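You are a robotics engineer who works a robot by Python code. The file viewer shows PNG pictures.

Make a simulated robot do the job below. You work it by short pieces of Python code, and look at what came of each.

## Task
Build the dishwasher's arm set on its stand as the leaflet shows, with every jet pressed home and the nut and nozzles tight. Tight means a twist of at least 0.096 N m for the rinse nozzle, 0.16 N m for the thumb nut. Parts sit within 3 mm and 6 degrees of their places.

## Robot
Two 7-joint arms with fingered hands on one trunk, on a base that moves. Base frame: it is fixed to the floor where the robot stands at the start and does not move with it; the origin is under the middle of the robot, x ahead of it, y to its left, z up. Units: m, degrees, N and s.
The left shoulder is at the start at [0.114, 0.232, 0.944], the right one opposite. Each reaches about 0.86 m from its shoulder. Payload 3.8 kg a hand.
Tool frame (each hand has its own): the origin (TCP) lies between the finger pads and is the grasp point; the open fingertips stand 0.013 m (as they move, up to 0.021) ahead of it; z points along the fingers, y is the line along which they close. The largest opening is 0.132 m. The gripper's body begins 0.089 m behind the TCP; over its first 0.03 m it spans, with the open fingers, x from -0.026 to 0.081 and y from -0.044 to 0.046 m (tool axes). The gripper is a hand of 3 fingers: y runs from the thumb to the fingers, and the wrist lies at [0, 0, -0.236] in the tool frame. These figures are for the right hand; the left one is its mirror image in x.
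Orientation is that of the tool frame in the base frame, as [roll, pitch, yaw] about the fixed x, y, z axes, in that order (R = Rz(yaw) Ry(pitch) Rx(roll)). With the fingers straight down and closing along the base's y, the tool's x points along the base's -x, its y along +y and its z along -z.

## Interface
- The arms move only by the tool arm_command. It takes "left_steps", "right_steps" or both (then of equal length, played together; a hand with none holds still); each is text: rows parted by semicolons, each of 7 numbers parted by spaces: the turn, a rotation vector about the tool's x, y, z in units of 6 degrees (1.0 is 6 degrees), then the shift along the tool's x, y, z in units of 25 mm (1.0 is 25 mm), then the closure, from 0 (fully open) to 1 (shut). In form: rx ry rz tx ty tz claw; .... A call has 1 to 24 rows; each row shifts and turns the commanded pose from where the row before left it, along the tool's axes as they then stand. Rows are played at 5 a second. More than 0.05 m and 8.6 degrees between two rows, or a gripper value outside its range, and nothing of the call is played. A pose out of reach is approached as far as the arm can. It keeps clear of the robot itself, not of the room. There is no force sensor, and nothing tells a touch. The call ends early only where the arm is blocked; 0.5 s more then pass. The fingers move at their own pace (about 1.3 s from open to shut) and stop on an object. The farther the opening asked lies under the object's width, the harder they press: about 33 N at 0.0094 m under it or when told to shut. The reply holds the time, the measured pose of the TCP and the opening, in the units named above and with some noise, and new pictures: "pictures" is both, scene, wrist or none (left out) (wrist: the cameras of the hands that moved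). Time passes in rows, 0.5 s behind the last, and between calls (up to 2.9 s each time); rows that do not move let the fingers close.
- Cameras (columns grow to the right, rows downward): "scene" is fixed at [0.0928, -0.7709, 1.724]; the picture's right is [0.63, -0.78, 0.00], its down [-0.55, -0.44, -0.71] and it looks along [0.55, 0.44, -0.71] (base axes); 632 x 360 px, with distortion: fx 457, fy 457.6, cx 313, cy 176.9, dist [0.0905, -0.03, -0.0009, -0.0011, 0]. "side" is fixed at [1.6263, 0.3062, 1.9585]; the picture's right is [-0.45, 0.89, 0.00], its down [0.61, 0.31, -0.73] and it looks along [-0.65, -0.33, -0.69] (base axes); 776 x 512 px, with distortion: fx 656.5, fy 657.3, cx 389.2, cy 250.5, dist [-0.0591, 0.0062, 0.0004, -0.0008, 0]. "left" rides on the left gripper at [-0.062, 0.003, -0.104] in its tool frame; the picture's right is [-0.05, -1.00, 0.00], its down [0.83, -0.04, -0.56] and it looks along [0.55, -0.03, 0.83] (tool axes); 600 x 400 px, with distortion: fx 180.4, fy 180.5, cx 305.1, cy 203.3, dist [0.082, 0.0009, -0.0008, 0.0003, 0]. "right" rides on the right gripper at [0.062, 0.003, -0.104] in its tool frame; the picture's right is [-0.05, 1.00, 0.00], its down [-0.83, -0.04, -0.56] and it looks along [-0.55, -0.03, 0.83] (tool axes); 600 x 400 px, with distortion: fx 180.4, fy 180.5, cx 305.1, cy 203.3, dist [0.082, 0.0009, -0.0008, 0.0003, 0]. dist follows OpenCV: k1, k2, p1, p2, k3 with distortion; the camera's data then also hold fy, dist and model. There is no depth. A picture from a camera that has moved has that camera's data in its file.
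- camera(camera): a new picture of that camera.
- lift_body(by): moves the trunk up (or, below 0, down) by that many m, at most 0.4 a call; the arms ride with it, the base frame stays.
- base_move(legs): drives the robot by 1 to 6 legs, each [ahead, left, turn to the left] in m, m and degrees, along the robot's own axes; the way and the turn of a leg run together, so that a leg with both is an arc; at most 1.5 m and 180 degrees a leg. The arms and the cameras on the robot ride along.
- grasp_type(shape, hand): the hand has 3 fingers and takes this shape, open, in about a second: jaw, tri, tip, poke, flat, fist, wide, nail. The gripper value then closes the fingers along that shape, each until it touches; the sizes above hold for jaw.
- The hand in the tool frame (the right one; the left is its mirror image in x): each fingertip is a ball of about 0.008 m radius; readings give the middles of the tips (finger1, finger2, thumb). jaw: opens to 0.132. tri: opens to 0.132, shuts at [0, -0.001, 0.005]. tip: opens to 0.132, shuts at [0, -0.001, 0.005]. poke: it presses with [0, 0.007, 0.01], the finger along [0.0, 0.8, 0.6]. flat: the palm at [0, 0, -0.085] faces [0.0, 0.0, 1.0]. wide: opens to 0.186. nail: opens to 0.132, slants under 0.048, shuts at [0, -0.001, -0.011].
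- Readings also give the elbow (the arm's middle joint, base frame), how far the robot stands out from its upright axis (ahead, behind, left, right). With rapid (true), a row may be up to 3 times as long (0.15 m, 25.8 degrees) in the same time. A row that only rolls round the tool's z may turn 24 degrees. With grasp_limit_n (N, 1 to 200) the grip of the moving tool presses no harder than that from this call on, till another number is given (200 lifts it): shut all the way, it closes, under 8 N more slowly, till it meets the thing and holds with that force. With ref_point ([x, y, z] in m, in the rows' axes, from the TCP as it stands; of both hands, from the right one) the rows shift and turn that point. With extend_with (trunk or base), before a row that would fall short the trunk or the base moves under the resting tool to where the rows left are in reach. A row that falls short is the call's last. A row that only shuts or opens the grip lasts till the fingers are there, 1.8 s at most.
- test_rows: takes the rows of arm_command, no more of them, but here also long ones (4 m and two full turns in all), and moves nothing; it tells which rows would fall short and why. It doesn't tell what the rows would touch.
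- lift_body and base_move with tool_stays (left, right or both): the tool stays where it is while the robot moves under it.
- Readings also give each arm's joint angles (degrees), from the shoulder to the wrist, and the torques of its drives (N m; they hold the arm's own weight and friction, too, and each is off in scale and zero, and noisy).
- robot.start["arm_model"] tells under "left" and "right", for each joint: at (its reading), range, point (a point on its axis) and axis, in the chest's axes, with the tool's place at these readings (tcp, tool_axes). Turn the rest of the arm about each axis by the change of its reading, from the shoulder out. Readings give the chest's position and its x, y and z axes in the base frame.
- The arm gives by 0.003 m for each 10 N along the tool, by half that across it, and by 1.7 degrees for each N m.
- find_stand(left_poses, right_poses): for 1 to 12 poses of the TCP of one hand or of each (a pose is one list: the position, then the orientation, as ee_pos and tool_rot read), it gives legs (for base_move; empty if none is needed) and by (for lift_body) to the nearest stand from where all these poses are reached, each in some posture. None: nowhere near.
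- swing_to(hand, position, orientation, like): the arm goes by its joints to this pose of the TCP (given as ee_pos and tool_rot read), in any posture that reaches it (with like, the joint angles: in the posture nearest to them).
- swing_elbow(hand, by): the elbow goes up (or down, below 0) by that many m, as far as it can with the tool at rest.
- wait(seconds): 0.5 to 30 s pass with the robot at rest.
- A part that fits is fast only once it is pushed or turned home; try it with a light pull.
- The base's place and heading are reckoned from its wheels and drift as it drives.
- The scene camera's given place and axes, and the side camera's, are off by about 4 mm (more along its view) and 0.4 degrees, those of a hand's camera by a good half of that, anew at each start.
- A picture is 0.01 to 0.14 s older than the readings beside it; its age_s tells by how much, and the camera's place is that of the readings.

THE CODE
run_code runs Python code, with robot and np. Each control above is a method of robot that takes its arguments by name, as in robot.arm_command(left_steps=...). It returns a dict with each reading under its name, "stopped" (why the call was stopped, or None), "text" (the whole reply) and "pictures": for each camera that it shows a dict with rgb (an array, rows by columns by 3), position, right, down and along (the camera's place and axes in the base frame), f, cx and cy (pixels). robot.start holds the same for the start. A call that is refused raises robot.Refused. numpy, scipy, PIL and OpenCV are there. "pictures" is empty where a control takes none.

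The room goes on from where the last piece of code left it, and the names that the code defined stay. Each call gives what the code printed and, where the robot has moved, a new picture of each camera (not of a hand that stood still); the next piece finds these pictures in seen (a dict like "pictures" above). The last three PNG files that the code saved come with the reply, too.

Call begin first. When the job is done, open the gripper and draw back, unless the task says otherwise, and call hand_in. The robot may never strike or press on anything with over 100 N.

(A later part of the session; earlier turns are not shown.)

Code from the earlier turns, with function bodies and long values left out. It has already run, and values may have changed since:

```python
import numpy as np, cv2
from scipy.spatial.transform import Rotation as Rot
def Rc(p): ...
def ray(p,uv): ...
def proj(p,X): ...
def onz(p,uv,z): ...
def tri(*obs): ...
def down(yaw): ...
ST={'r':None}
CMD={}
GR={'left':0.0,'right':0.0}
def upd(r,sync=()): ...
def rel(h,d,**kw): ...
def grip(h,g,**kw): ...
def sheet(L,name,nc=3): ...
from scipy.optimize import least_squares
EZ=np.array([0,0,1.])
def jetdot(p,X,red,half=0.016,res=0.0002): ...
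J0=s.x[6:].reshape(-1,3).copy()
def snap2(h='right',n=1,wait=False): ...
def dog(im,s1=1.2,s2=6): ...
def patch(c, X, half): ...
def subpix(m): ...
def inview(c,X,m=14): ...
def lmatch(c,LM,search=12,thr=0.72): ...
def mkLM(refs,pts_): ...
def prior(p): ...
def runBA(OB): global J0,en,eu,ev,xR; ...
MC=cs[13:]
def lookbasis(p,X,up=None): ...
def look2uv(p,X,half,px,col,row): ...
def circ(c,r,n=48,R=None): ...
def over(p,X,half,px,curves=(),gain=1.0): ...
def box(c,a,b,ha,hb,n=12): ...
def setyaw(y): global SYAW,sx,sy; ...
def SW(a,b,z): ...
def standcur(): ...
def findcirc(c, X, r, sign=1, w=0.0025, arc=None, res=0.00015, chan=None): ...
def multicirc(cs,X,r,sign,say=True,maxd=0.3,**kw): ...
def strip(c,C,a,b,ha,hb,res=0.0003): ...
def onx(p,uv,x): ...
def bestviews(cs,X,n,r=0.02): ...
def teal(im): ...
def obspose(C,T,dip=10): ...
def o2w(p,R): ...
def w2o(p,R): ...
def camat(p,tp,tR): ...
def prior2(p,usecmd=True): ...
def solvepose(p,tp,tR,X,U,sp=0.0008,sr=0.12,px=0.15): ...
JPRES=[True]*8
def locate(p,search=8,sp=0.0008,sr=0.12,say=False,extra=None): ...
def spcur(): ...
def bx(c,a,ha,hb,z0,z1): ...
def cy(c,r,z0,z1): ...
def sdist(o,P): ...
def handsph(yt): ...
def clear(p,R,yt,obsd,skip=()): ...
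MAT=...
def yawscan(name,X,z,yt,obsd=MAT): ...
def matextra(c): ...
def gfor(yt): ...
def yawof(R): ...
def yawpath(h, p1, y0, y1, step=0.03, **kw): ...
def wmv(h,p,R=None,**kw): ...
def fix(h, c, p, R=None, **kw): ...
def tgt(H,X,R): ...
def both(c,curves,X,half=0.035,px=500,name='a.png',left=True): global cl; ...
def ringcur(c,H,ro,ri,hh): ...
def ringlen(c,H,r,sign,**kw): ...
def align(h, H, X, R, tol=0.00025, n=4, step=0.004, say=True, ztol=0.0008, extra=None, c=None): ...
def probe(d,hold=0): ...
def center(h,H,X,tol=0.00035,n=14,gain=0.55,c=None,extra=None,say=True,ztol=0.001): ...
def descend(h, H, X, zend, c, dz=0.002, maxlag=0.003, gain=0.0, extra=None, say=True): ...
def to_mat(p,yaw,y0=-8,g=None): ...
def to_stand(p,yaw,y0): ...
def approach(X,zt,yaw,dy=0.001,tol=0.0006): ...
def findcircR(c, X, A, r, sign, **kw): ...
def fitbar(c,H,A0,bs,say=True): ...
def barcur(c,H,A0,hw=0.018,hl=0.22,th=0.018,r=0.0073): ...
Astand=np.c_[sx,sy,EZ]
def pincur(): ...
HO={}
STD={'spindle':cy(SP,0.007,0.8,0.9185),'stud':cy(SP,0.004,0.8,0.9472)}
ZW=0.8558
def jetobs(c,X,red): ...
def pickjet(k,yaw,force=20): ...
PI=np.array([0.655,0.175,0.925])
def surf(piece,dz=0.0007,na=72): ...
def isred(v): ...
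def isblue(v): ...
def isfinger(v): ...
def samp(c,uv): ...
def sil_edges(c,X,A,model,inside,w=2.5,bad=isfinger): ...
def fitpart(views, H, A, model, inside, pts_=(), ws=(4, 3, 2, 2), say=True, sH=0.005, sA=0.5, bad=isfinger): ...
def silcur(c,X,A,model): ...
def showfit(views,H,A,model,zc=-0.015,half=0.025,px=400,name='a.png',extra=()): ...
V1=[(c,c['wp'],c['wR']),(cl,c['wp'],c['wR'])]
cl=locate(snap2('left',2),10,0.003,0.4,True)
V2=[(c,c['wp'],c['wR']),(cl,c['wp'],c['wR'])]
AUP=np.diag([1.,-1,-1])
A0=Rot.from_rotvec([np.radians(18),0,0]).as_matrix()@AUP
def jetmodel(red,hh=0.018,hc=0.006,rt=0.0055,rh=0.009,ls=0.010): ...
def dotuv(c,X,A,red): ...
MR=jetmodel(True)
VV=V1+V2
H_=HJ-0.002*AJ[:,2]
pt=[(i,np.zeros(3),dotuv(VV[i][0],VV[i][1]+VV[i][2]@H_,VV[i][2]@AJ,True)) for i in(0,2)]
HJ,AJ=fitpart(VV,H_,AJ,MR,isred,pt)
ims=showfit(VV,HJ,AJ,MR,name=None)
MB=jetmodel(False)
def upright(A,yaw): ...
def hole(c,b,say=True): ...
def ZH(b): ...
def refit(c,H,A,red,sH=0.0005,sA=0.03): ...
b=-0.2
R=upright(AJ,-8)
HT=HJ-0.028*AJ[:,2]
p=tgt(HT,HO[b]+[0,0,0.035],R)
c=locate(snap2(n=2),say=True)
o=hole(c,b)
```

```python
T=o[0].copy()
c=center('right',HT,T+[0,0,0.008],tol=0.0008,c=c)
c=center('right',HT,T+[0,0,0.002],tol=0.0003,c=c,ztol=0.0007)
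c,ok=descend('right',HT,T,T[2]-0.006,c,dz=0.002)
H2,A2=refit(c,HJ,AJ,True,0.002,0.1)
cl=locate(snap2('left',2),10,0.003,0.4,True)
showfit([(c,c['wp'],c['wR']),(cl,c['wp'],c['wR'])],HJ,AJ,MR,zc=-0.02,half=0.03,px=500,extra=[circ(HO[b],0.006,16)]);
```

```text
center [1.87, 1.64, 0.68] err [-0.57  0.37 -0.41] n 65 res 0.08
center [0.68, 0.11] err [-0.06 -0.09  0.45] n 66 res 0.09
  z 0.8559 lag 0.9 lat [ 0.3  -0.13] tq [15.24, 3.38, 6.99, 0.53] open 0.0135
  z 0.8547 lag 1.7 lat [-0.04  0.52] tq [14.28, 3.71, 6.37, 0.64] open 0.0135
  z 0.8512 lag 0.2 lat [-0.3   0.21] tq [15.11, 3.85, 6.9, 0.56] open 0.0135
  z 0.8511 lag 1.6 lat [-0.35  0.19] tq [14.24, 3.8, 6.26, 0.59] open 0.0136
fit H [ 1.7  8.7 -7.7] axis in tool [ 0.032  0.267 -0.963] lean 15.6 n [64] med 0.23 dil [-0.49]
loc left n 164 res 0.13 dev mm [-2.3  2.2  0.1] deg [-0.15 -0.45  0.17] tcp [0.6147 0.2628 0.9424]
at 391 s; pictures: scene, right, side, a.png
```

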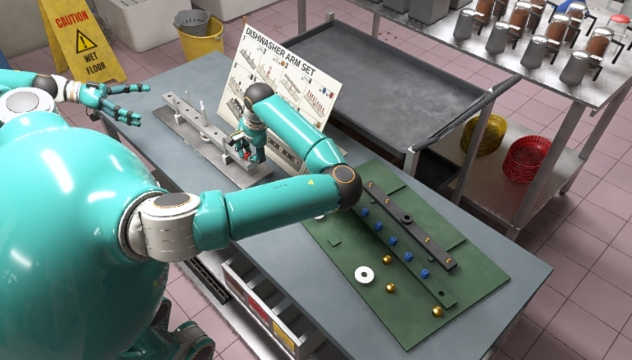

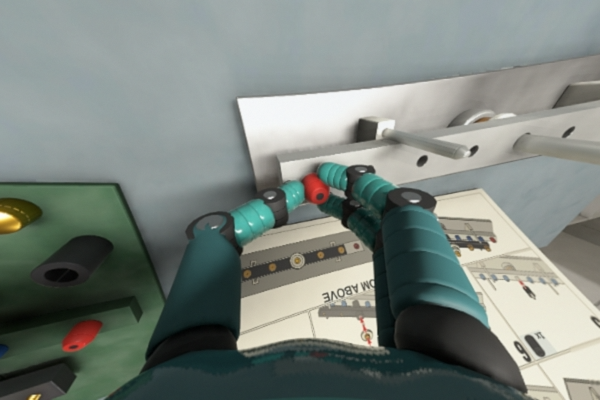

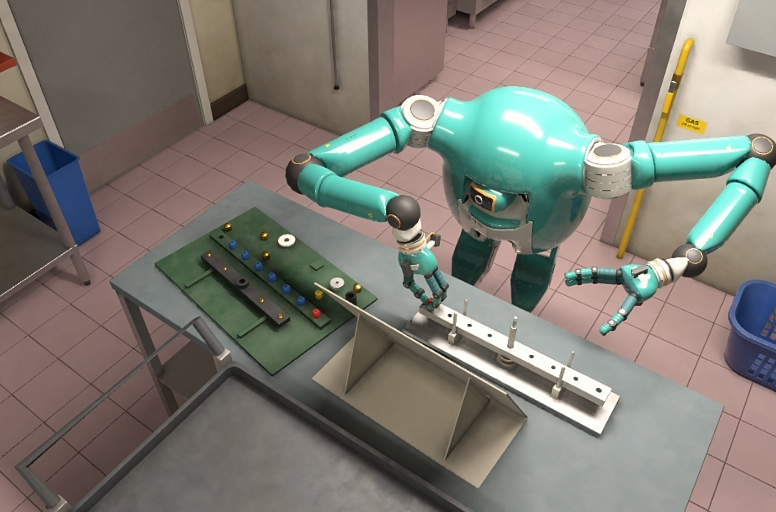

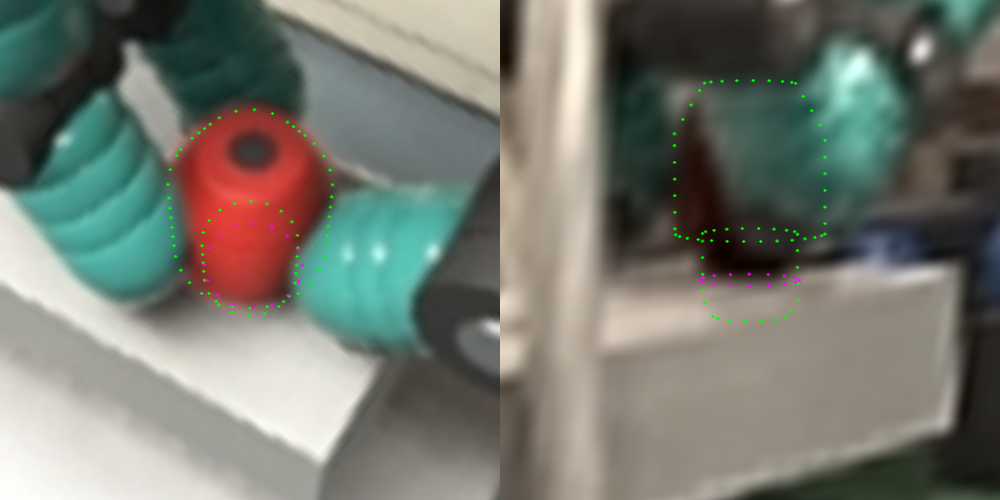

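```python
c,ok=descend('right',HT,T,T[2]-0.0072,c,dz=0.0025)
grip('right',gfor(0.024),say=False)
rel('right',[0,0,0.03],step=0.006,say=False)
wmv('right',T+[0,0,0.05],down(-8),say=False)
c=locate(snap2(n=2),say=True); cl=locate(snap2('left',2),10,0.003,0.4,True)
def standing(cs,T,red,h0=0.003,show=True):
    V=[(x,np.zeros(3),np.eye(3)) for x in cs]; X=T+[0,0,0.018+h0]; pt=[]
    for i,x in enumerate(cs):
        if x['h']=='right':
            uv=dotuv(x,X,np.eye(3),red)
            if uv is not None: pt.append((i,np.zeros(3),uv))
    if pt:
        x=cs[pt[0][0]]; d=ray(x,pt[0][2]); t=((T-x['position'])[:2]@d[:2])/(d[:2]@d[:2]); P=x['position']+t*d; print('dot on hole axis: proud by %.1f mm, lateral %.1f'%((P[2]-T[2]-0.018)*1000,np.linalg.norm((P-T)[:2])*1000)); X=np.r_[T[:2],P[2]]
    M=(MR if red else MB)[:1]
    if show: showfit(V,X,np.eye(3),M,zc=-0.012,half=0.025,px=500,extra=[circ(T,0.009,24)])
    return X[2]-T[2]-0.018
standing([c,cl],T,True)
```

```text
z 0.8503 lag 1.8 lat [-0.45  0.03] tq [12.73, 3.65, 4.94, 0.49] open 0.0141
  z 0.8502 lag 1.9 lat [-0.84 -0.29] tq [12.42, 3.88, 4.83, 0.67] open 0.0148
loc right n 64 res 0.09 dev mm [-0.3 -0.8 -0.4] deg [0.04 0.06 0.09] tcp [ 0.6989 -0.0587  0.904 ]
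loc left n 160 res 0.12 dev mm [-2.3  2.2  0.2] deg [-0.15 -0.45  0.14] tcp [0.6147 0.2628 0.9424]
dot on hole axis: proud by -1.9 mm, lateral 0.1
at 396 s; pictures: scene, right, side, a.png
```

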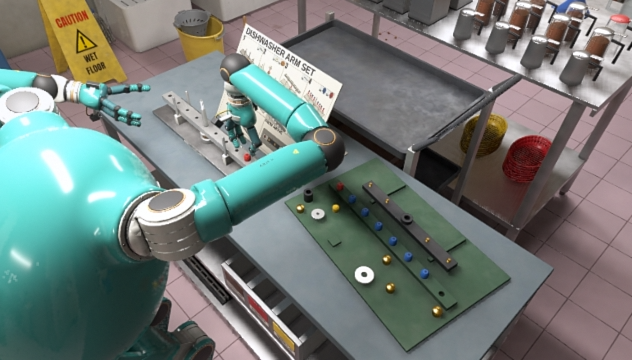

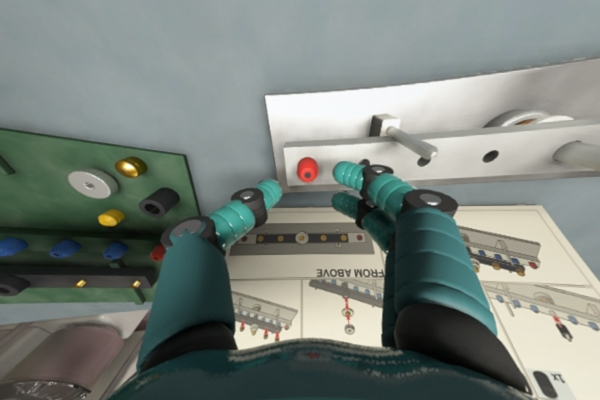

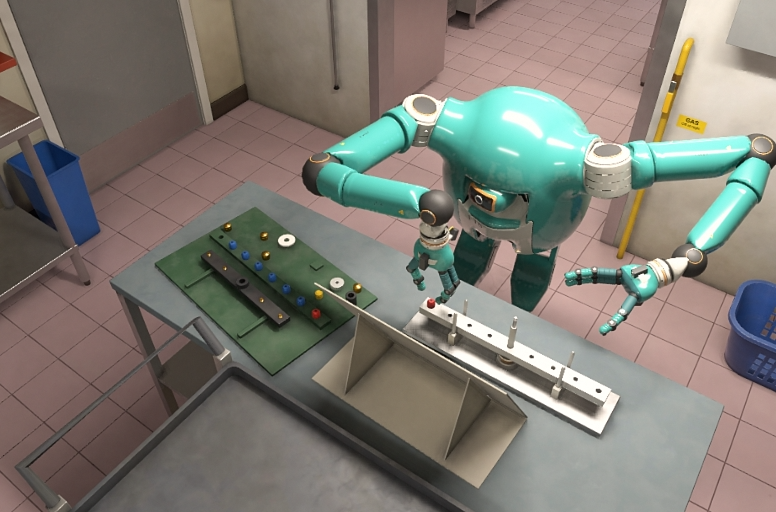

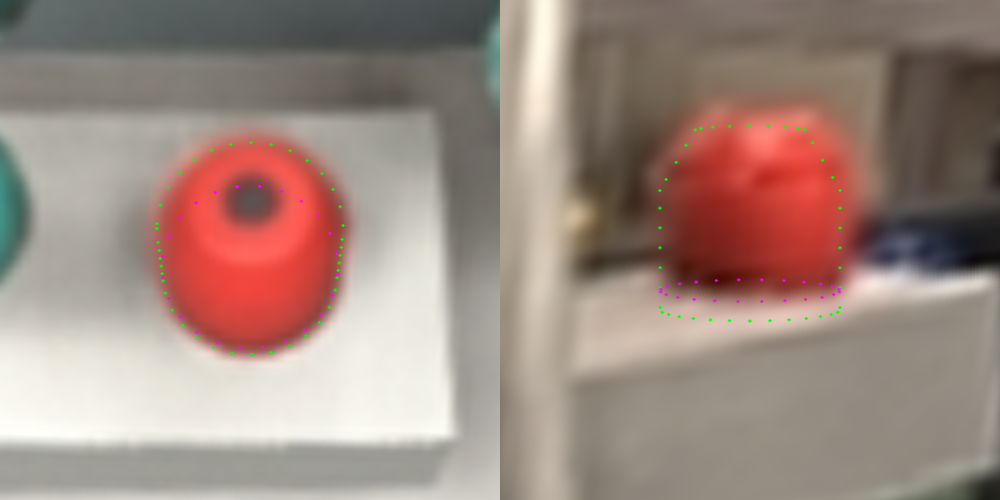

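```python
def jetheight(cs,T,red,say=True):
    X=T+[0,0,0.018]
    for it in range(2):
        ob_=[(x,dotuv(x,X,np.eye(3),red)) for x in cs]; ob_=[o for o in ob_ if o[1] is not None]; X,e=tri(*ob_)
    if say: print('top',X,'proud mm %.2f'%((X[2]-T[2]-0.018)*1000),'lat',((X-T)@Astand*1000).round(1)[:2],e)
    return X
def survey(T,yaws=(-8,60,-75),dz=0.05):
    cs=[]
    for y in yaws: wmv('right',T+[0,0,dz],down(y),say=False); cs.append(locate(snap2(n=2)))
    return cs
cs=survey(T,(-8,70,-70),0.068); Xj=jetheight(cs,T,True); multicirc(cs,HO[-0.15],0.0048,1)
wmv('right',T+[0,0,0.068],down(-8),say=False)
upd(robot.grasp_type(shape='poke',hand='right')); GR['right']=0; print(ST['r']['right_fingertips'],ST['r']['right_opening'])
c=locate(snap2()); cl=locate(snap2('left',2),10,0.003,0.4,True)
sheet([over(x,c['wp']+[0,0,0.02],0.08,600,[circ(c['wp']+c['wR']@t,0.001,6) for t in c['tips']]) for x in(c,cl)],'a.png')
```

```text
top [ 0.6997 -0.0579  0.8731] proud mm -0.38 lat [-0.8 -0.3] [0.33, 0.29, 0.12]
[ 0.7067 -0.0081  0.856 ] dia 9.9 3 med px 0.1
[[0.0118, 0.0149, -0.018], [-0.0111, 0.0173, -0.0182], [-0.0006, 0.0266, -0.0137]] 0.0002
loc left n 160 res 0.12 dev mm [-2.3  2.2  0.1] deg [-0.16 -0.46  0.13] tcp [0.6148 0.2629 0.9424]
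at 408 s; pictures: scene, right, side, a.png
```

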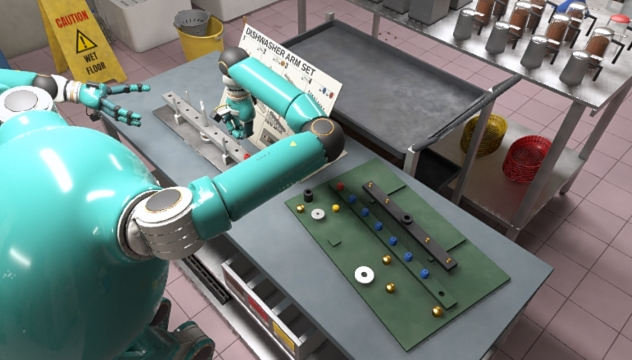

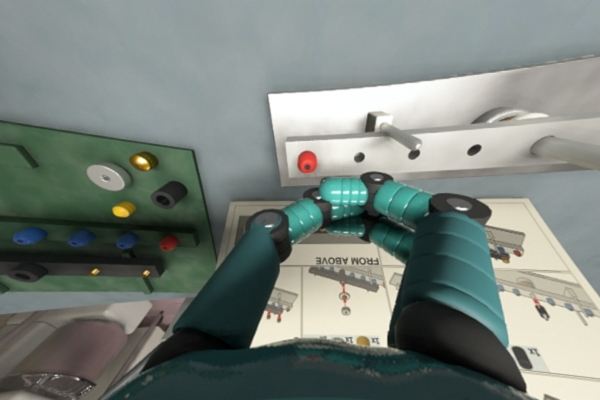

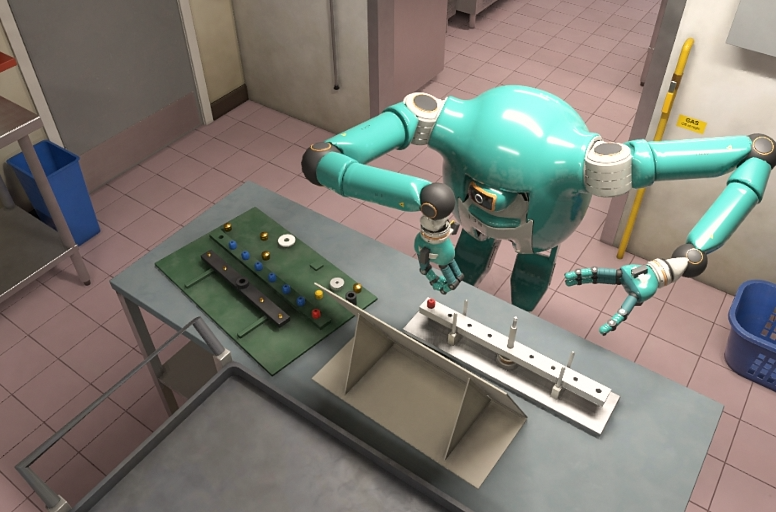

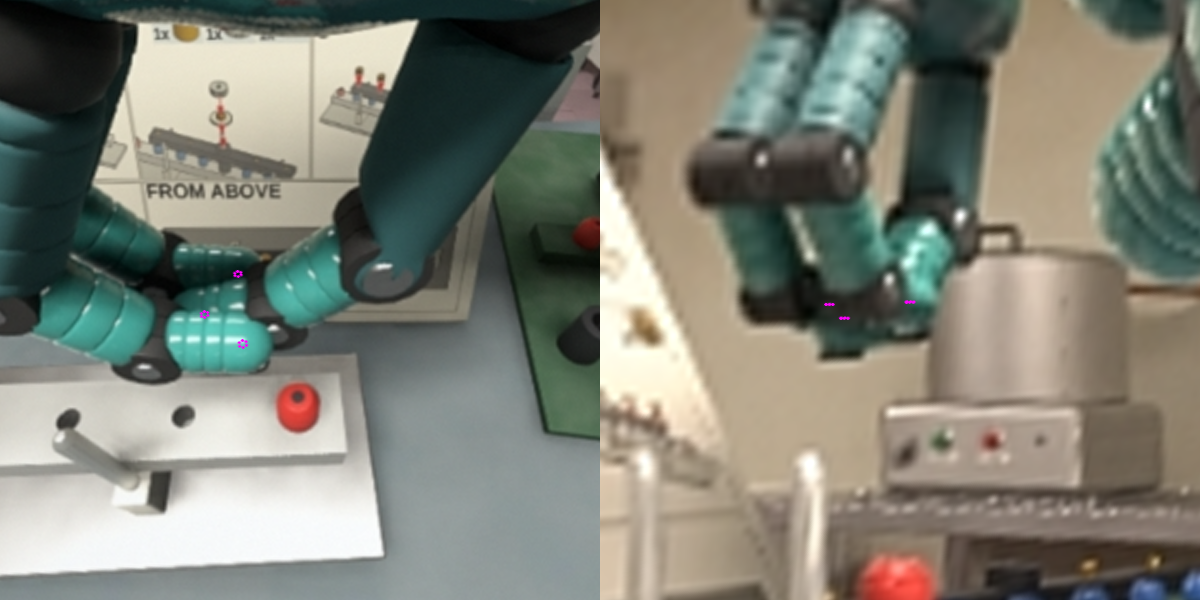

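```python
for i in range(2):
    upd(robot.wait(seconds=1.5)); print(ST['r']['right_shape'],ST['r']['right_fingertips'])
grip('right',0.0,hold=3,say=False); print(ST['r']['right_fingertips'])
c1=locate(snap2()); cl1=locate(snap2('left',2),10,0.003,0.4)
upd(robot.grasp_type(shape='jaw',hand='right')); GR['right']=0; print(ST['r']['right_fingertips'])
grip('right',1.0,hold=5,say=False,grasp_limit_n=20); print(ST['r']['right_fingertips'])
c=locate(snap2()); cl=locate(snap2('left',2),10,0.003,0.4)
sheet([over(x,y['wp']+[0,0,0.01],0.06,400,[circ(y['wp']+y['wR']@t,0.001,6) for t in y['tips']]) for x,y in((c1,c1),(cl1,c1),(c,c),(cl,c))],'a.png',4)
```

```text
poke [[0.0122, 0.0154, -0.0198], [-0.0121, 0.0169, -0.02], [-0.0001, 0.0268, -0.0172]]
poke [[0.0119, 0.0155, -0.021], [-0.0121, 0.0169, -0.02], [-0.0001, 0.0268, -0.0172]]
[[0.0119, 0.0155, -0.021], [-0.0121, 0.0169, -0.02], [-0.0001, 0.0268, -0.0172]]
[[0.0117, 0.0711, 0.0057], [-0.0119, 0.07, 0.0059], [0.0005, -0.0723, 0.0052]]
[[0.0123, 0.0009, 0.0034], [-0.0121, 0.0012, 0.0039], [0.0002, -0.0025, 0.0023]]
at 419 s; pictures: scene, side, a.png
```

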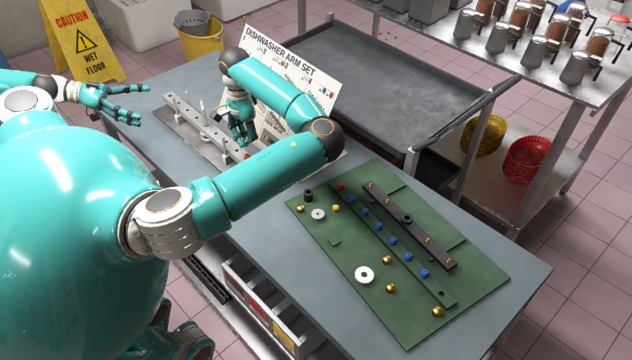

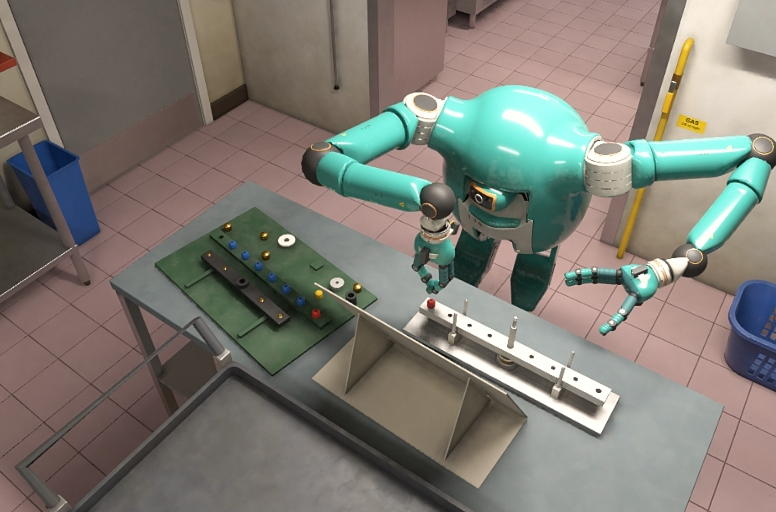

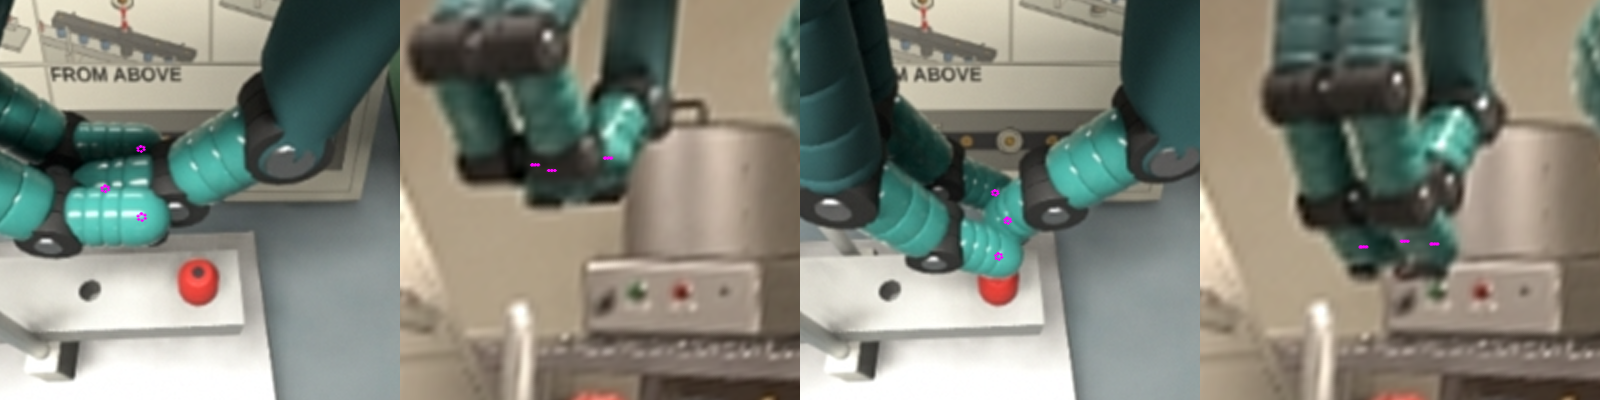

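```python
def pulltest(Xj,red,yaw,force=3,lift=0.004,tilt=0):
    R=down(yaw); p=Xj+[0,0,-0.0035]-0.003*R[:,1]
    wmv('right',p+[0,0,0.03],R,g=gfor(0.023),say=False); wmv('right',p+[0,0,0.008],R,step=0.008,say=False)
    c=center('right',np.zeros(3),p,tol=0.0007,n=5,ztol=0.0006)
    grip('right',1.0,grasp_limit_n=force,hold=8,say=False)
    c0=locate(snap2()); print(c0['tips'],ST['r']['right_opening'])
    rel('right',[0,0,lift],step=0.001,say=False); c1=locate(snap2())
    out=[]
    for x in(c0,c1):
        uv=dotuv(x,Xj,np.eye(3),red)
        if uv is None: out.append(None); continue
        d=ray(x,uv); t=((Xj-x['position'])[:2]@d[:2])/(d[:2]@d[:2]); P=x['position']+t*d; out.append(((P-Xj)*1000).round(1))
    print('hand rose %.1f'%((c1['wp'][2]-c0['wp'][2])*1000),'jet top shift',out,'dtq',(np.array(c1['tq'])-c0['tq']).round(2))
    return [over(x,Xj-[0,0,0.008],0.025,400,[circ(Xj,0.0023,10)]) for x in(c0,c1)]
grip('right',gfor(0.023),say=False)
ims=pulltest(Xj,True,-8); sheet(ims,'a.png')
```

```text
center [1.17, 0.4, 0.51, 0.42, 0.71, 0.4] err [-0.19  0.35 -0.92] n 47 res 0.09
[[ 0.0123  0.0111  0.005 ]
 [-0.0123  0.0116  0.0059]
 [ 0.0007 -0.0168  0.0038]] 0.0131
hand rose 0.5 jet top shift [array([-0.2, -1. ,  0.2]), array([-0.3, -1.6,  0.1])] dtq [ 3.01  1.17  2.27 -0.38 -0.04 -0.02 -0.02]
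at 428 s; pictures: scene, right, side, a.png
```

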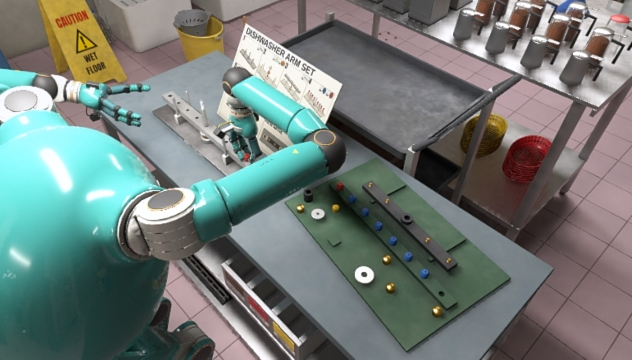

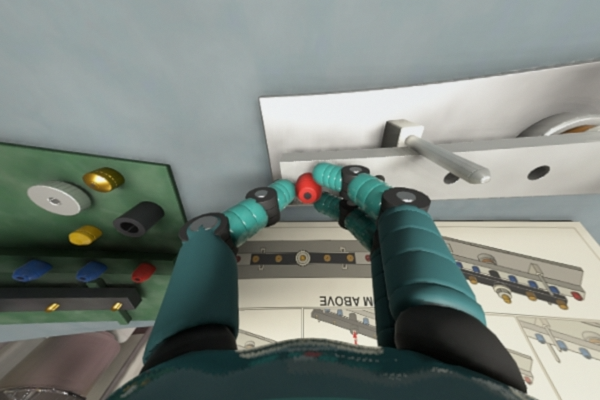

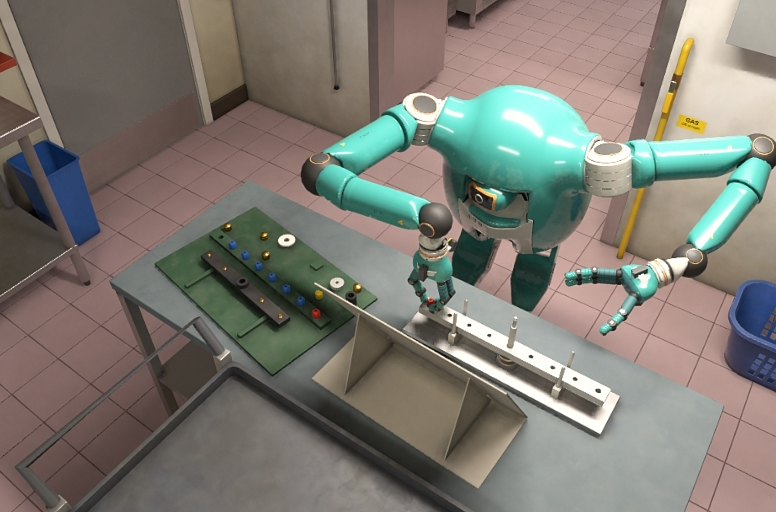

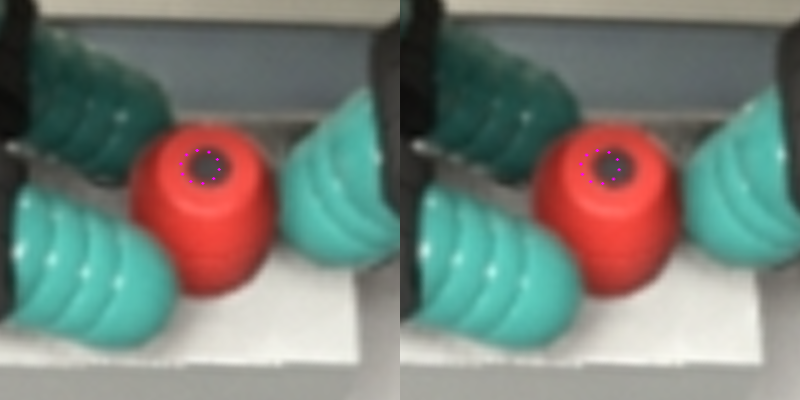

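```python
ims=[];im2=[]
for i in range(4):
    if i: rel('right',[0,0,0.002],step=0.001,say=False)
    c=locate(snap2()); cl=locate(snap2('left',2),10,0.003,0.4); print(c['wp'],c['tq'],ST['r']['right_opening'])
    ims.append(over(c,Xj-[0,0,0.012],0.03,400,[circ(Xj,0.0023,10)])); im2.append(over(cl,Xj-[0,0,0.018],0.03,400,[box(SW(0,0,ZW),sx,sy,0.018,0.22,40)]))
sheet(ims+im2,'a.png',4)
```

```text
[ 0.6986 -0.06    0.8708] [16.28, 4.37, 6.28, -0.19, 0.15, -0.57, 0.05] 0.013
[ 0.6982 -0.0608  0.8723] [16.75, 4.29, 6.79, 0.22, 0.21, -0.59, 0.09] 0.0123
[ 0.6979 -0.061   0.8735] [17.5, 4.4, 7.42, 0.23, 0.21, -0.48, 0.11] 0.0123
[ 0.699  -0.0614  0.8762] [18.0, 3.67, 7.58, -0.47, 0.02, -0.5, 0.11] 0.0122
at 430 s; pictures: scene, right, side, a.png
```

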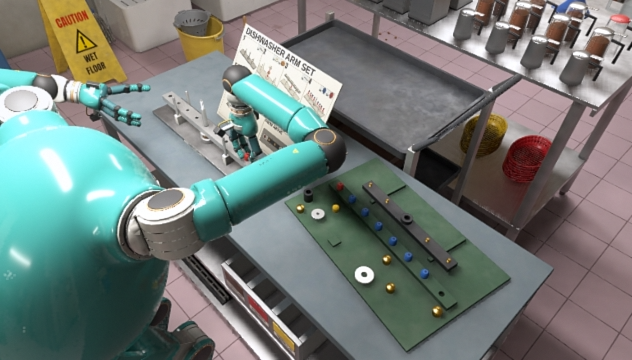

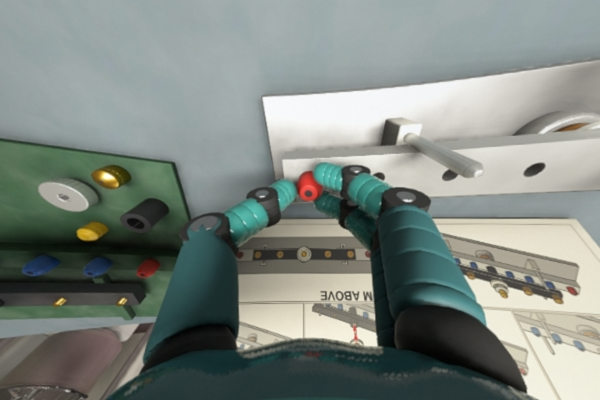

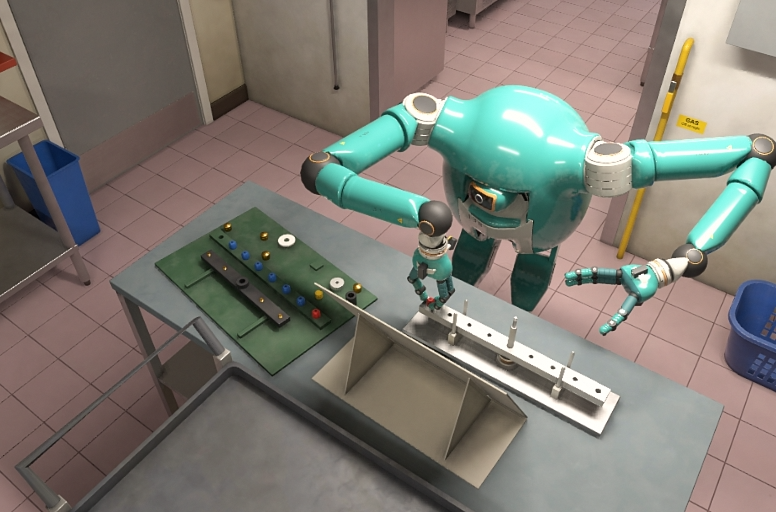

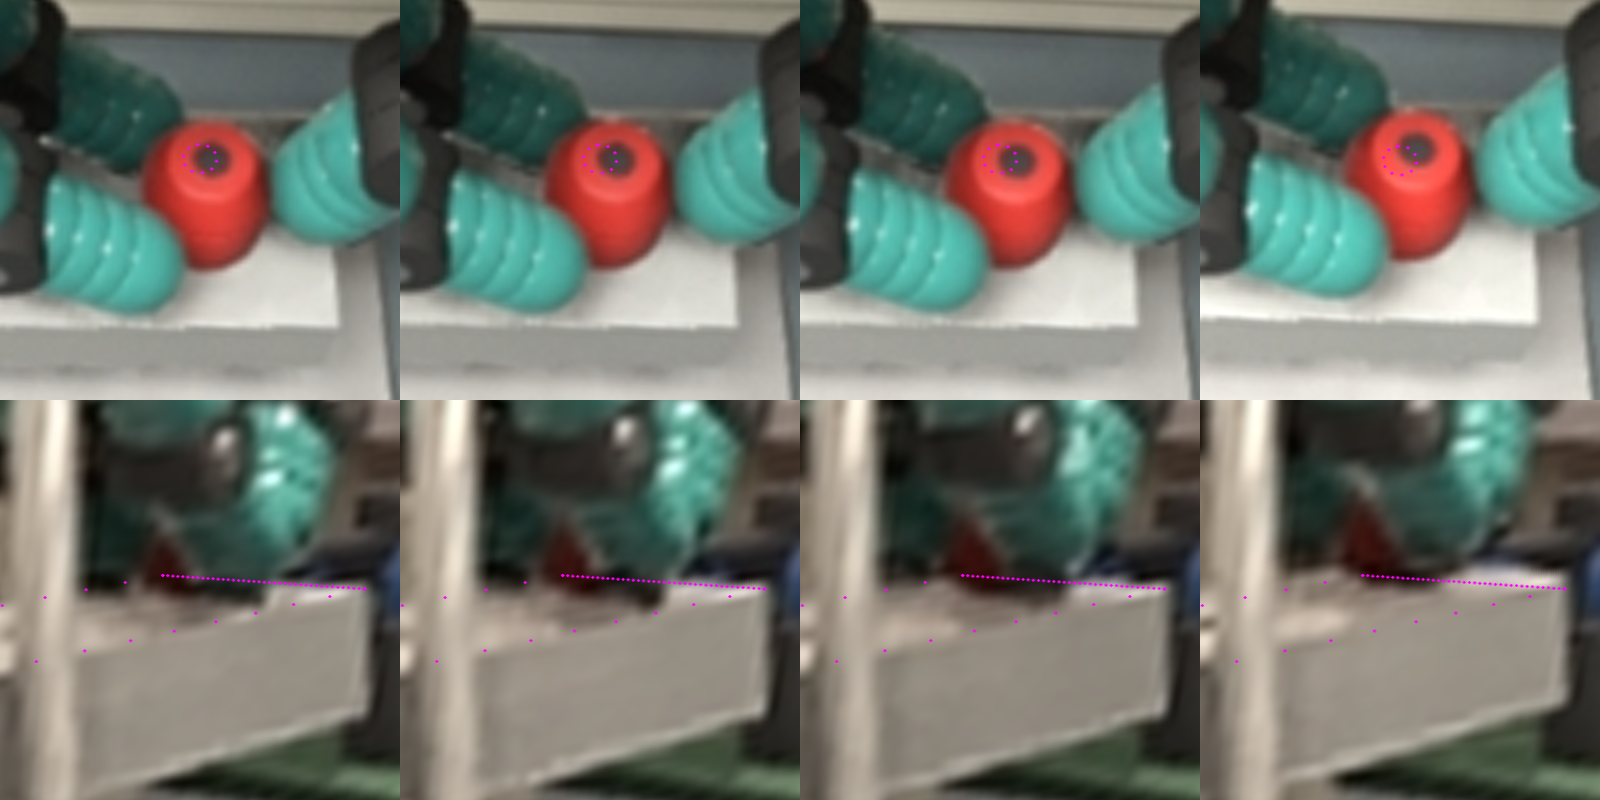

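```python
rel('right',[0,0,-0.003],step=0.001,say=False)
grip('right',gfor(0.024),say=False); rel('right',[0,0,0.04],step=0.008,say=False)
cs=survey(T,(-8,70,-70),0.068); Xj=jetheight(cs,T,True); multicirc(cs,HO[-0.15],0.0048,1)
cl=locate(snap2('left',2),10,0.003,0.4)
sheet([over(cl,SW(0,b_,0.85),0.04,400,[box(SW(0,0,ZW),sx,sy,0.018,0.22,40)]) for b_ in(0.125,0,-0.19)],'a.png')
```

```text
top [ 0.6997 -0.0587  0.873 ] proud mm -0.41 lat [-0.7 -1. ] [0.38, 0.38, 0.12]
[ 0.7069 -0.0089  0.8559] dia 9.9 3 med px 0.16
at 441 s; pictures: scene, right, side, a.png
```

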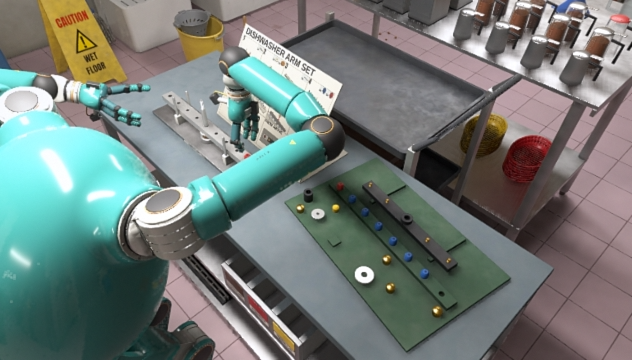

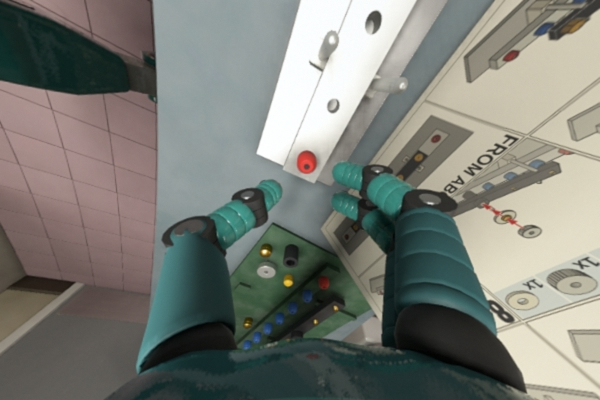

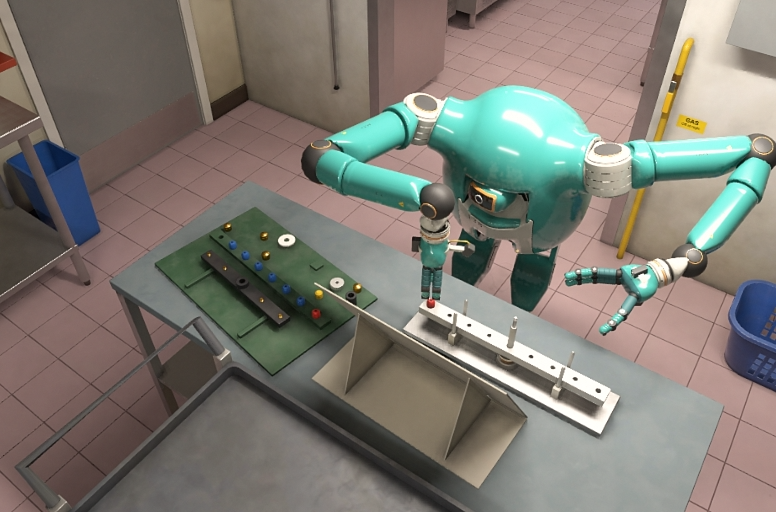

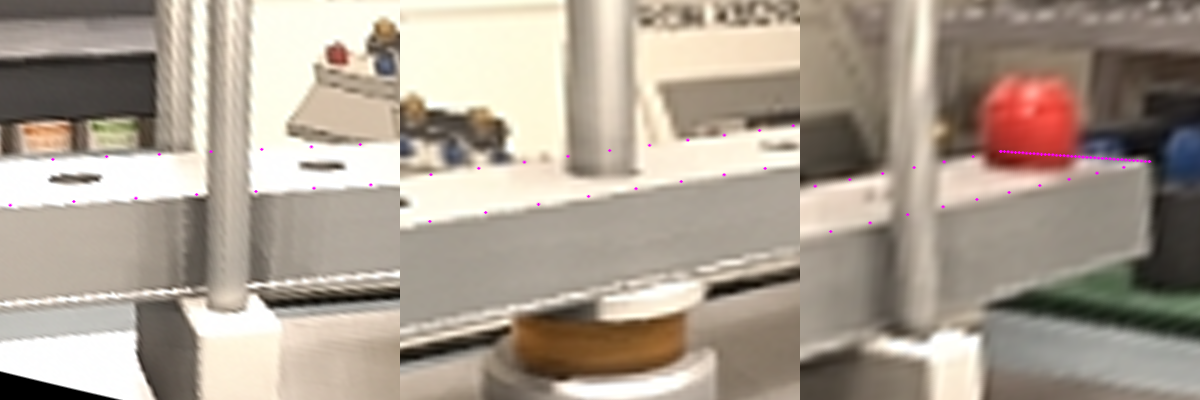

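```python
def tiltR(yaw,t): return down(yaw)@Rot.from_rotvec([np.radians(-t),0,0]).as_matrix()   # t>0: thumb lower
print('thumb z',(tiltR(0,3)@np.array([0,-0.017,0]))[2])
def pickjet(k,yaw,force=4,tl=3,zf=0.8195):
    X=J0[k]; red=k in(0,7); R=tiltR(yaw,tl)
    wmv('right',X+[0,0,0.04],R,g=gfor(0.0195),say=False); c=locate(snap2(),extra=matextra); t=c['tips']
    y0=((t[2][1]+0.017)+((t[0][1]+t[1][1])/2-0.012))/2; Hc=np.array([0,y0,0.0048]); Xc=np.array([X[0],X[1],zf])
    fix('right',c,tgt(Hc,Xc+[0,0,0.018],R),R,step=0.01,say=False); c=locate(snap2(),extra=matextra)
    uv=jetobs(c,X,red); Xm=onz(c,uv,X[2]); print('tips',t[:,1:].ravel(),'jet seen off',((Xm-X)*1000).round(1)); Xc[:2]=Xm[:2]
    fix('right',c,tgt(Hc,Xc+[0,0,0.001],R),step=0.004,say=False)
    c=center('right',Hc,Xc,tol=0.0006,n=4,extra=matextra,ztol=0.0007); ims=[over(c,X-[0,0,0.008],0.025,300,[circ(X,0.0023,10)])]
    JPRES[k]=False
    grip('right',1.0,grasp_limit_n=force,hold=8,say=False)
    c=locate(snap2(),extra=matextra); P=onz(c,jetobs(c,X,red),X[2]); H=c['wR'].T@(P-c['wp']); print('tips',c['tips'][:,1:].ravel(),ST['r']['right_opening'],'moved by',((P-X)*1000).round(1))
    ims+=[over(c,X-[0,0,0.008],0.025,300,[circ(X,0.0023,10)])]
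    rel('right',[0,0,0.014],step=0.002,say=False); rel('right',[0,0,0.026],step=0.008,say=False); c=locate(snap2(n=2),extra=matextra)
    H,A=refit(c,H,c['wR'].T@Astand,red,0.001,0.15); print('tips',c['tips'][:,1:].ravel(),ST['r']['right_opening'])
    ims+=showfit([(c,c['wp'],c['wR'])],H,A,MR if red else MB,px=300,name=None)
    sheet(ims,'a.png',4); MAT.pop('j%d'%k)
    return H,A,c
yawpath('right',[0.67,-0.3,0.95],-70,-90,say=False); yawpath('right',J0[6]+[0,0,0.06],-90,-108,say=False)
HJ,AJ,c=pickjet(6,-108)
```

```text
thumb z -0.0008897112561300474
tips [ 0.0217  0.0051  0.0216  0.0054 -0.0222  0.0041] jet seen off [-0.  0.  0.]
center [0.79, 0.79, 0.85, 0.2] err [-0.2  -0.04  0.04] n 0 res 0.00
tips [ 0.0156  0.0046  0.0166  0.0042 -0.0123  0.0037] 0.0129 moved by [ 2.  -1.8  0. ]
fit H [-0.26  5.65 -2.42] axis in tool [ 0.049  0.117 -0.992] lean 7.3 n [24] med 0.04 dil [1.01]
tips [ 0.0156  0.0046  0.016   0.0039 -0.0123  0.0037] 0.0127
at 457 s; pictures: scene, right, side, a.png
```

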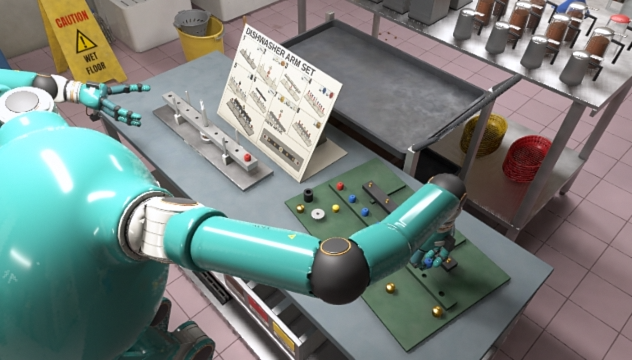

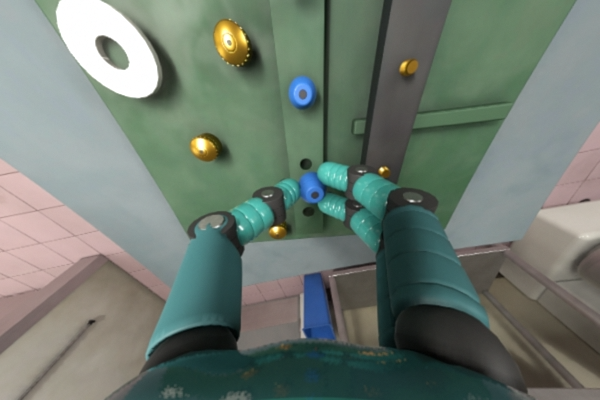

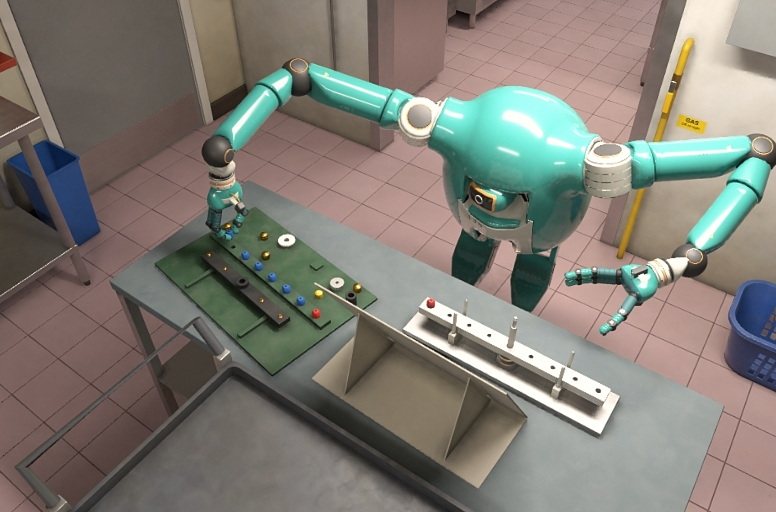

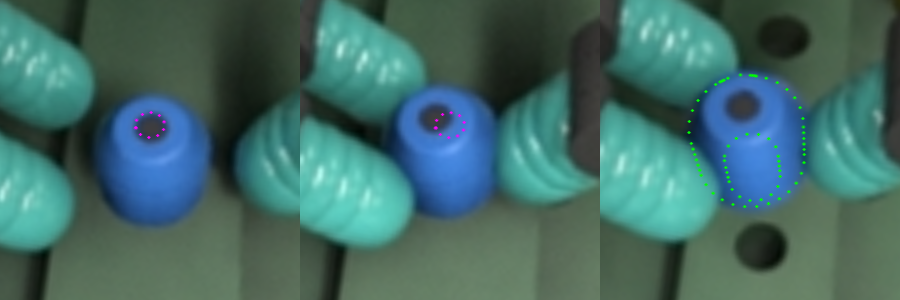

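```python
def carry(y0,y1=-54,P=None):
    P=PI if P is None else P
    w=o2w(*CMD['right'])[0]; wmv('right',[w[0],w[1],0.9],say=False); yawpath('right',[0.67,-0.36,0.95],y0,y1,say=False); wmv('right',[0.625,-0.1,0.955],down(y1),say=False); wmv('right',[P[0]-0.015,P[1]-0.075,0.95],down(y1),say=False)
def inspect(H,A,model,inside,red=None,yaws=(-54,15),zc=-0.015,P=None,bad=isfinger):
    global VV
    VV=[]; P=PI if P is None else P
    for y in yaws:
        wmv('right',P,down(y),say=False); c=locate(snap2(n=2)); cl=locate(snap2('left',2),10,0.003,0.4); VV+=[(c,c['wp'],c['wR']),(cl,c['wp'],c['wR'])]; print('n',c['n'],cl['n'],'res %.2f %.2f'%(c['res'],cl['res']))
    pt=[]
    if red is not None:
        pt=[(i,np.zeros(3),dotuv(VV[i][0],VV[i][1]+VV[i][2]@H,VV[i][2]@A,red)) for i in range(0,len(VV),2)]; pt=[q for q in pt if q[2] is not None]
    H,A=fitpart(VV,H,A,model,inside,pt,bad=bad); showfit(VV,H,A,model,zc=zc)
    return H,A
carry(-108)
HJ,AJ=inspect(HJ,AJ,MB,isblue,False)
```

```text
n 50 134 res 0.11 0.13
n 70 116 res 0.07 0.11
fit H [ 0.69  5.54 -4.9 ] axis in tool [ 0.022  0.114 -0.993] lean 6.7 n [53, 41, 51, 26] med 0.24 dil [0.15 0.28 0.2  0.8 ]
at 467 s; pictures: scene, right, side, a.png
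```

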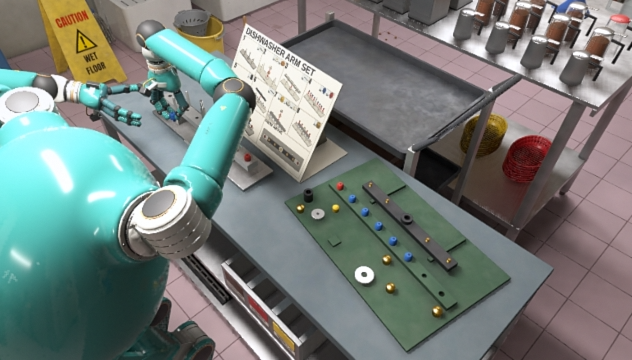

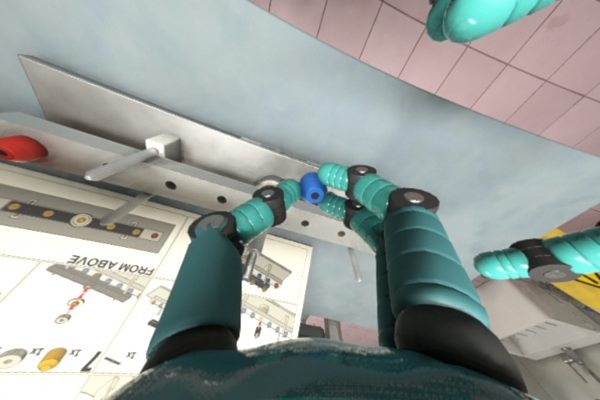

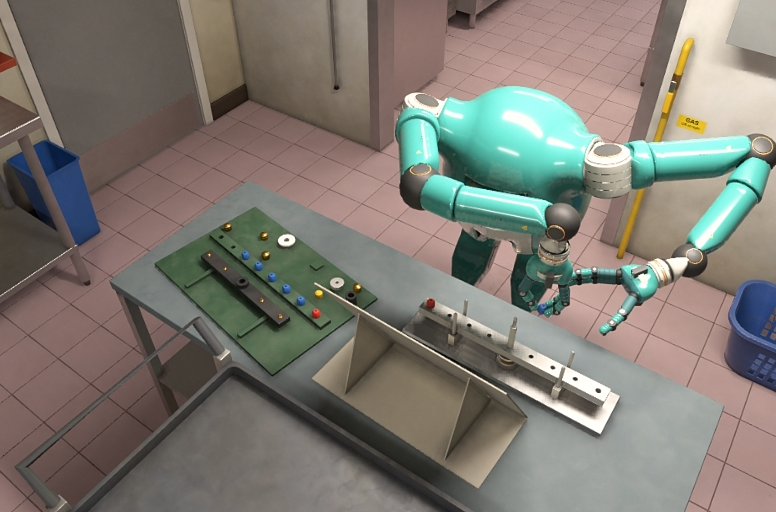

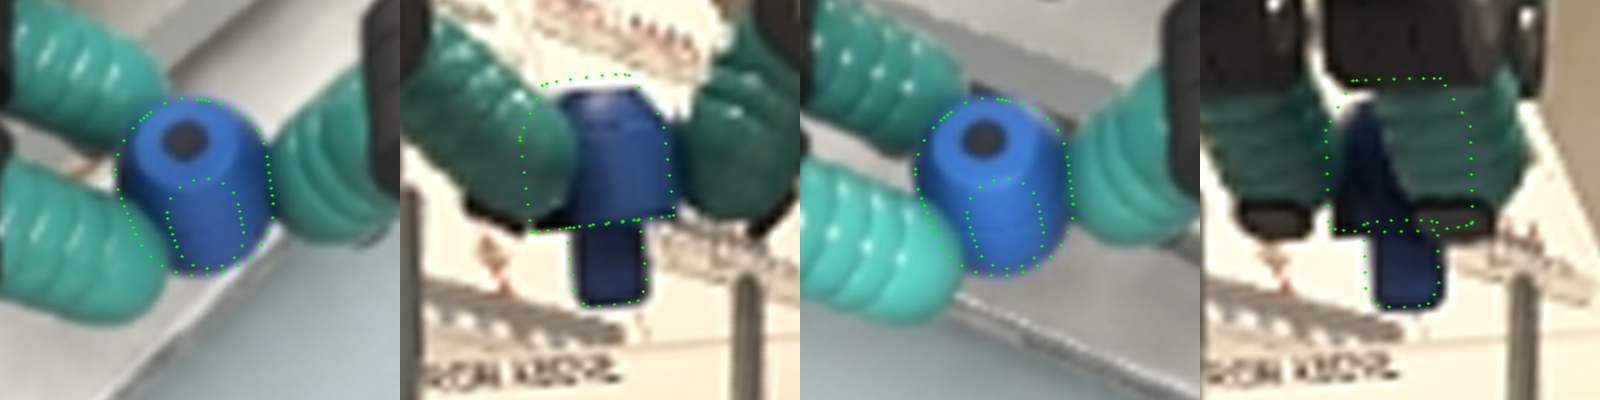

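```python
for hh,ls in[(0.016,0.010),(0.0165,0.010),(0.017,0.010),(0.016,0.0105)]:
    M_=[surf([(0,0.006),(-0.005,0.009),(-hh,0.009)]),surf([(-hh,0.0049),(-hh-ls+0.0015,0.0049),(-hh-ls,0.0037)])]
    H_=HJ-(0.018-hh)*AJ[:,2]; pt=[(i,np.zeros(3),dotuv(VV[i][0],VV[i][1]+VV[i][2]@H_,VV[i][2]@AJ,False)) for i in(0,2)]
    H_,A_=fitpart(VV,H_,AJ,M_,isblue,pt,ws=(2,2,2)); print(hh,ls,'tip',((H_-(hh+ls)*A_[:,2])*1000).round(2))
    if hh==0.016 and ls==0.010: showfit(VV,H_,A_,M_,half=0.02)
```

```text
fit H [-0.42  5.5  -2.83] axis in tool [-0.042  0.104 -0.994] lean 6.4 n [63, 40, 60, 25] med 0.20 dil [0.36 0.46 0.47 0.43]
0.016 0.01 tip [ 0.68  2.8  23.01]
fit H [-0.26  5.53 -3.2 ] axis in tool [-0.037  0.112 -0.993] lean 6.8 n [62, 43, 61, 26] med 0.20 dil [0.24 0.27 0.27 0.28]
0.0165 0.01 tip [ 0.71  2.55 23.11]
fit H [ 0.    5.54 -3.71] axis in tool [-0.028  0.105 -0.994] lean 6.3 n [61, 39, 60, 27] med 0.19 dil [0.08 0.35 0.13 0.29]
0.017 0.01 tip [ 0.75  2.69 23.13]
fit H [-0.22  5.49 -3.16] axis in tool [-0.034  0.11  -0.993] lean 6.6 n [59, 47, 57, 25] med 0.22 dil [0.25 0.32 0.39 0.28]
0.016 0.0105 tip [ 0.68  2.58 23.17]
at 467 s; pictures: a.png
```

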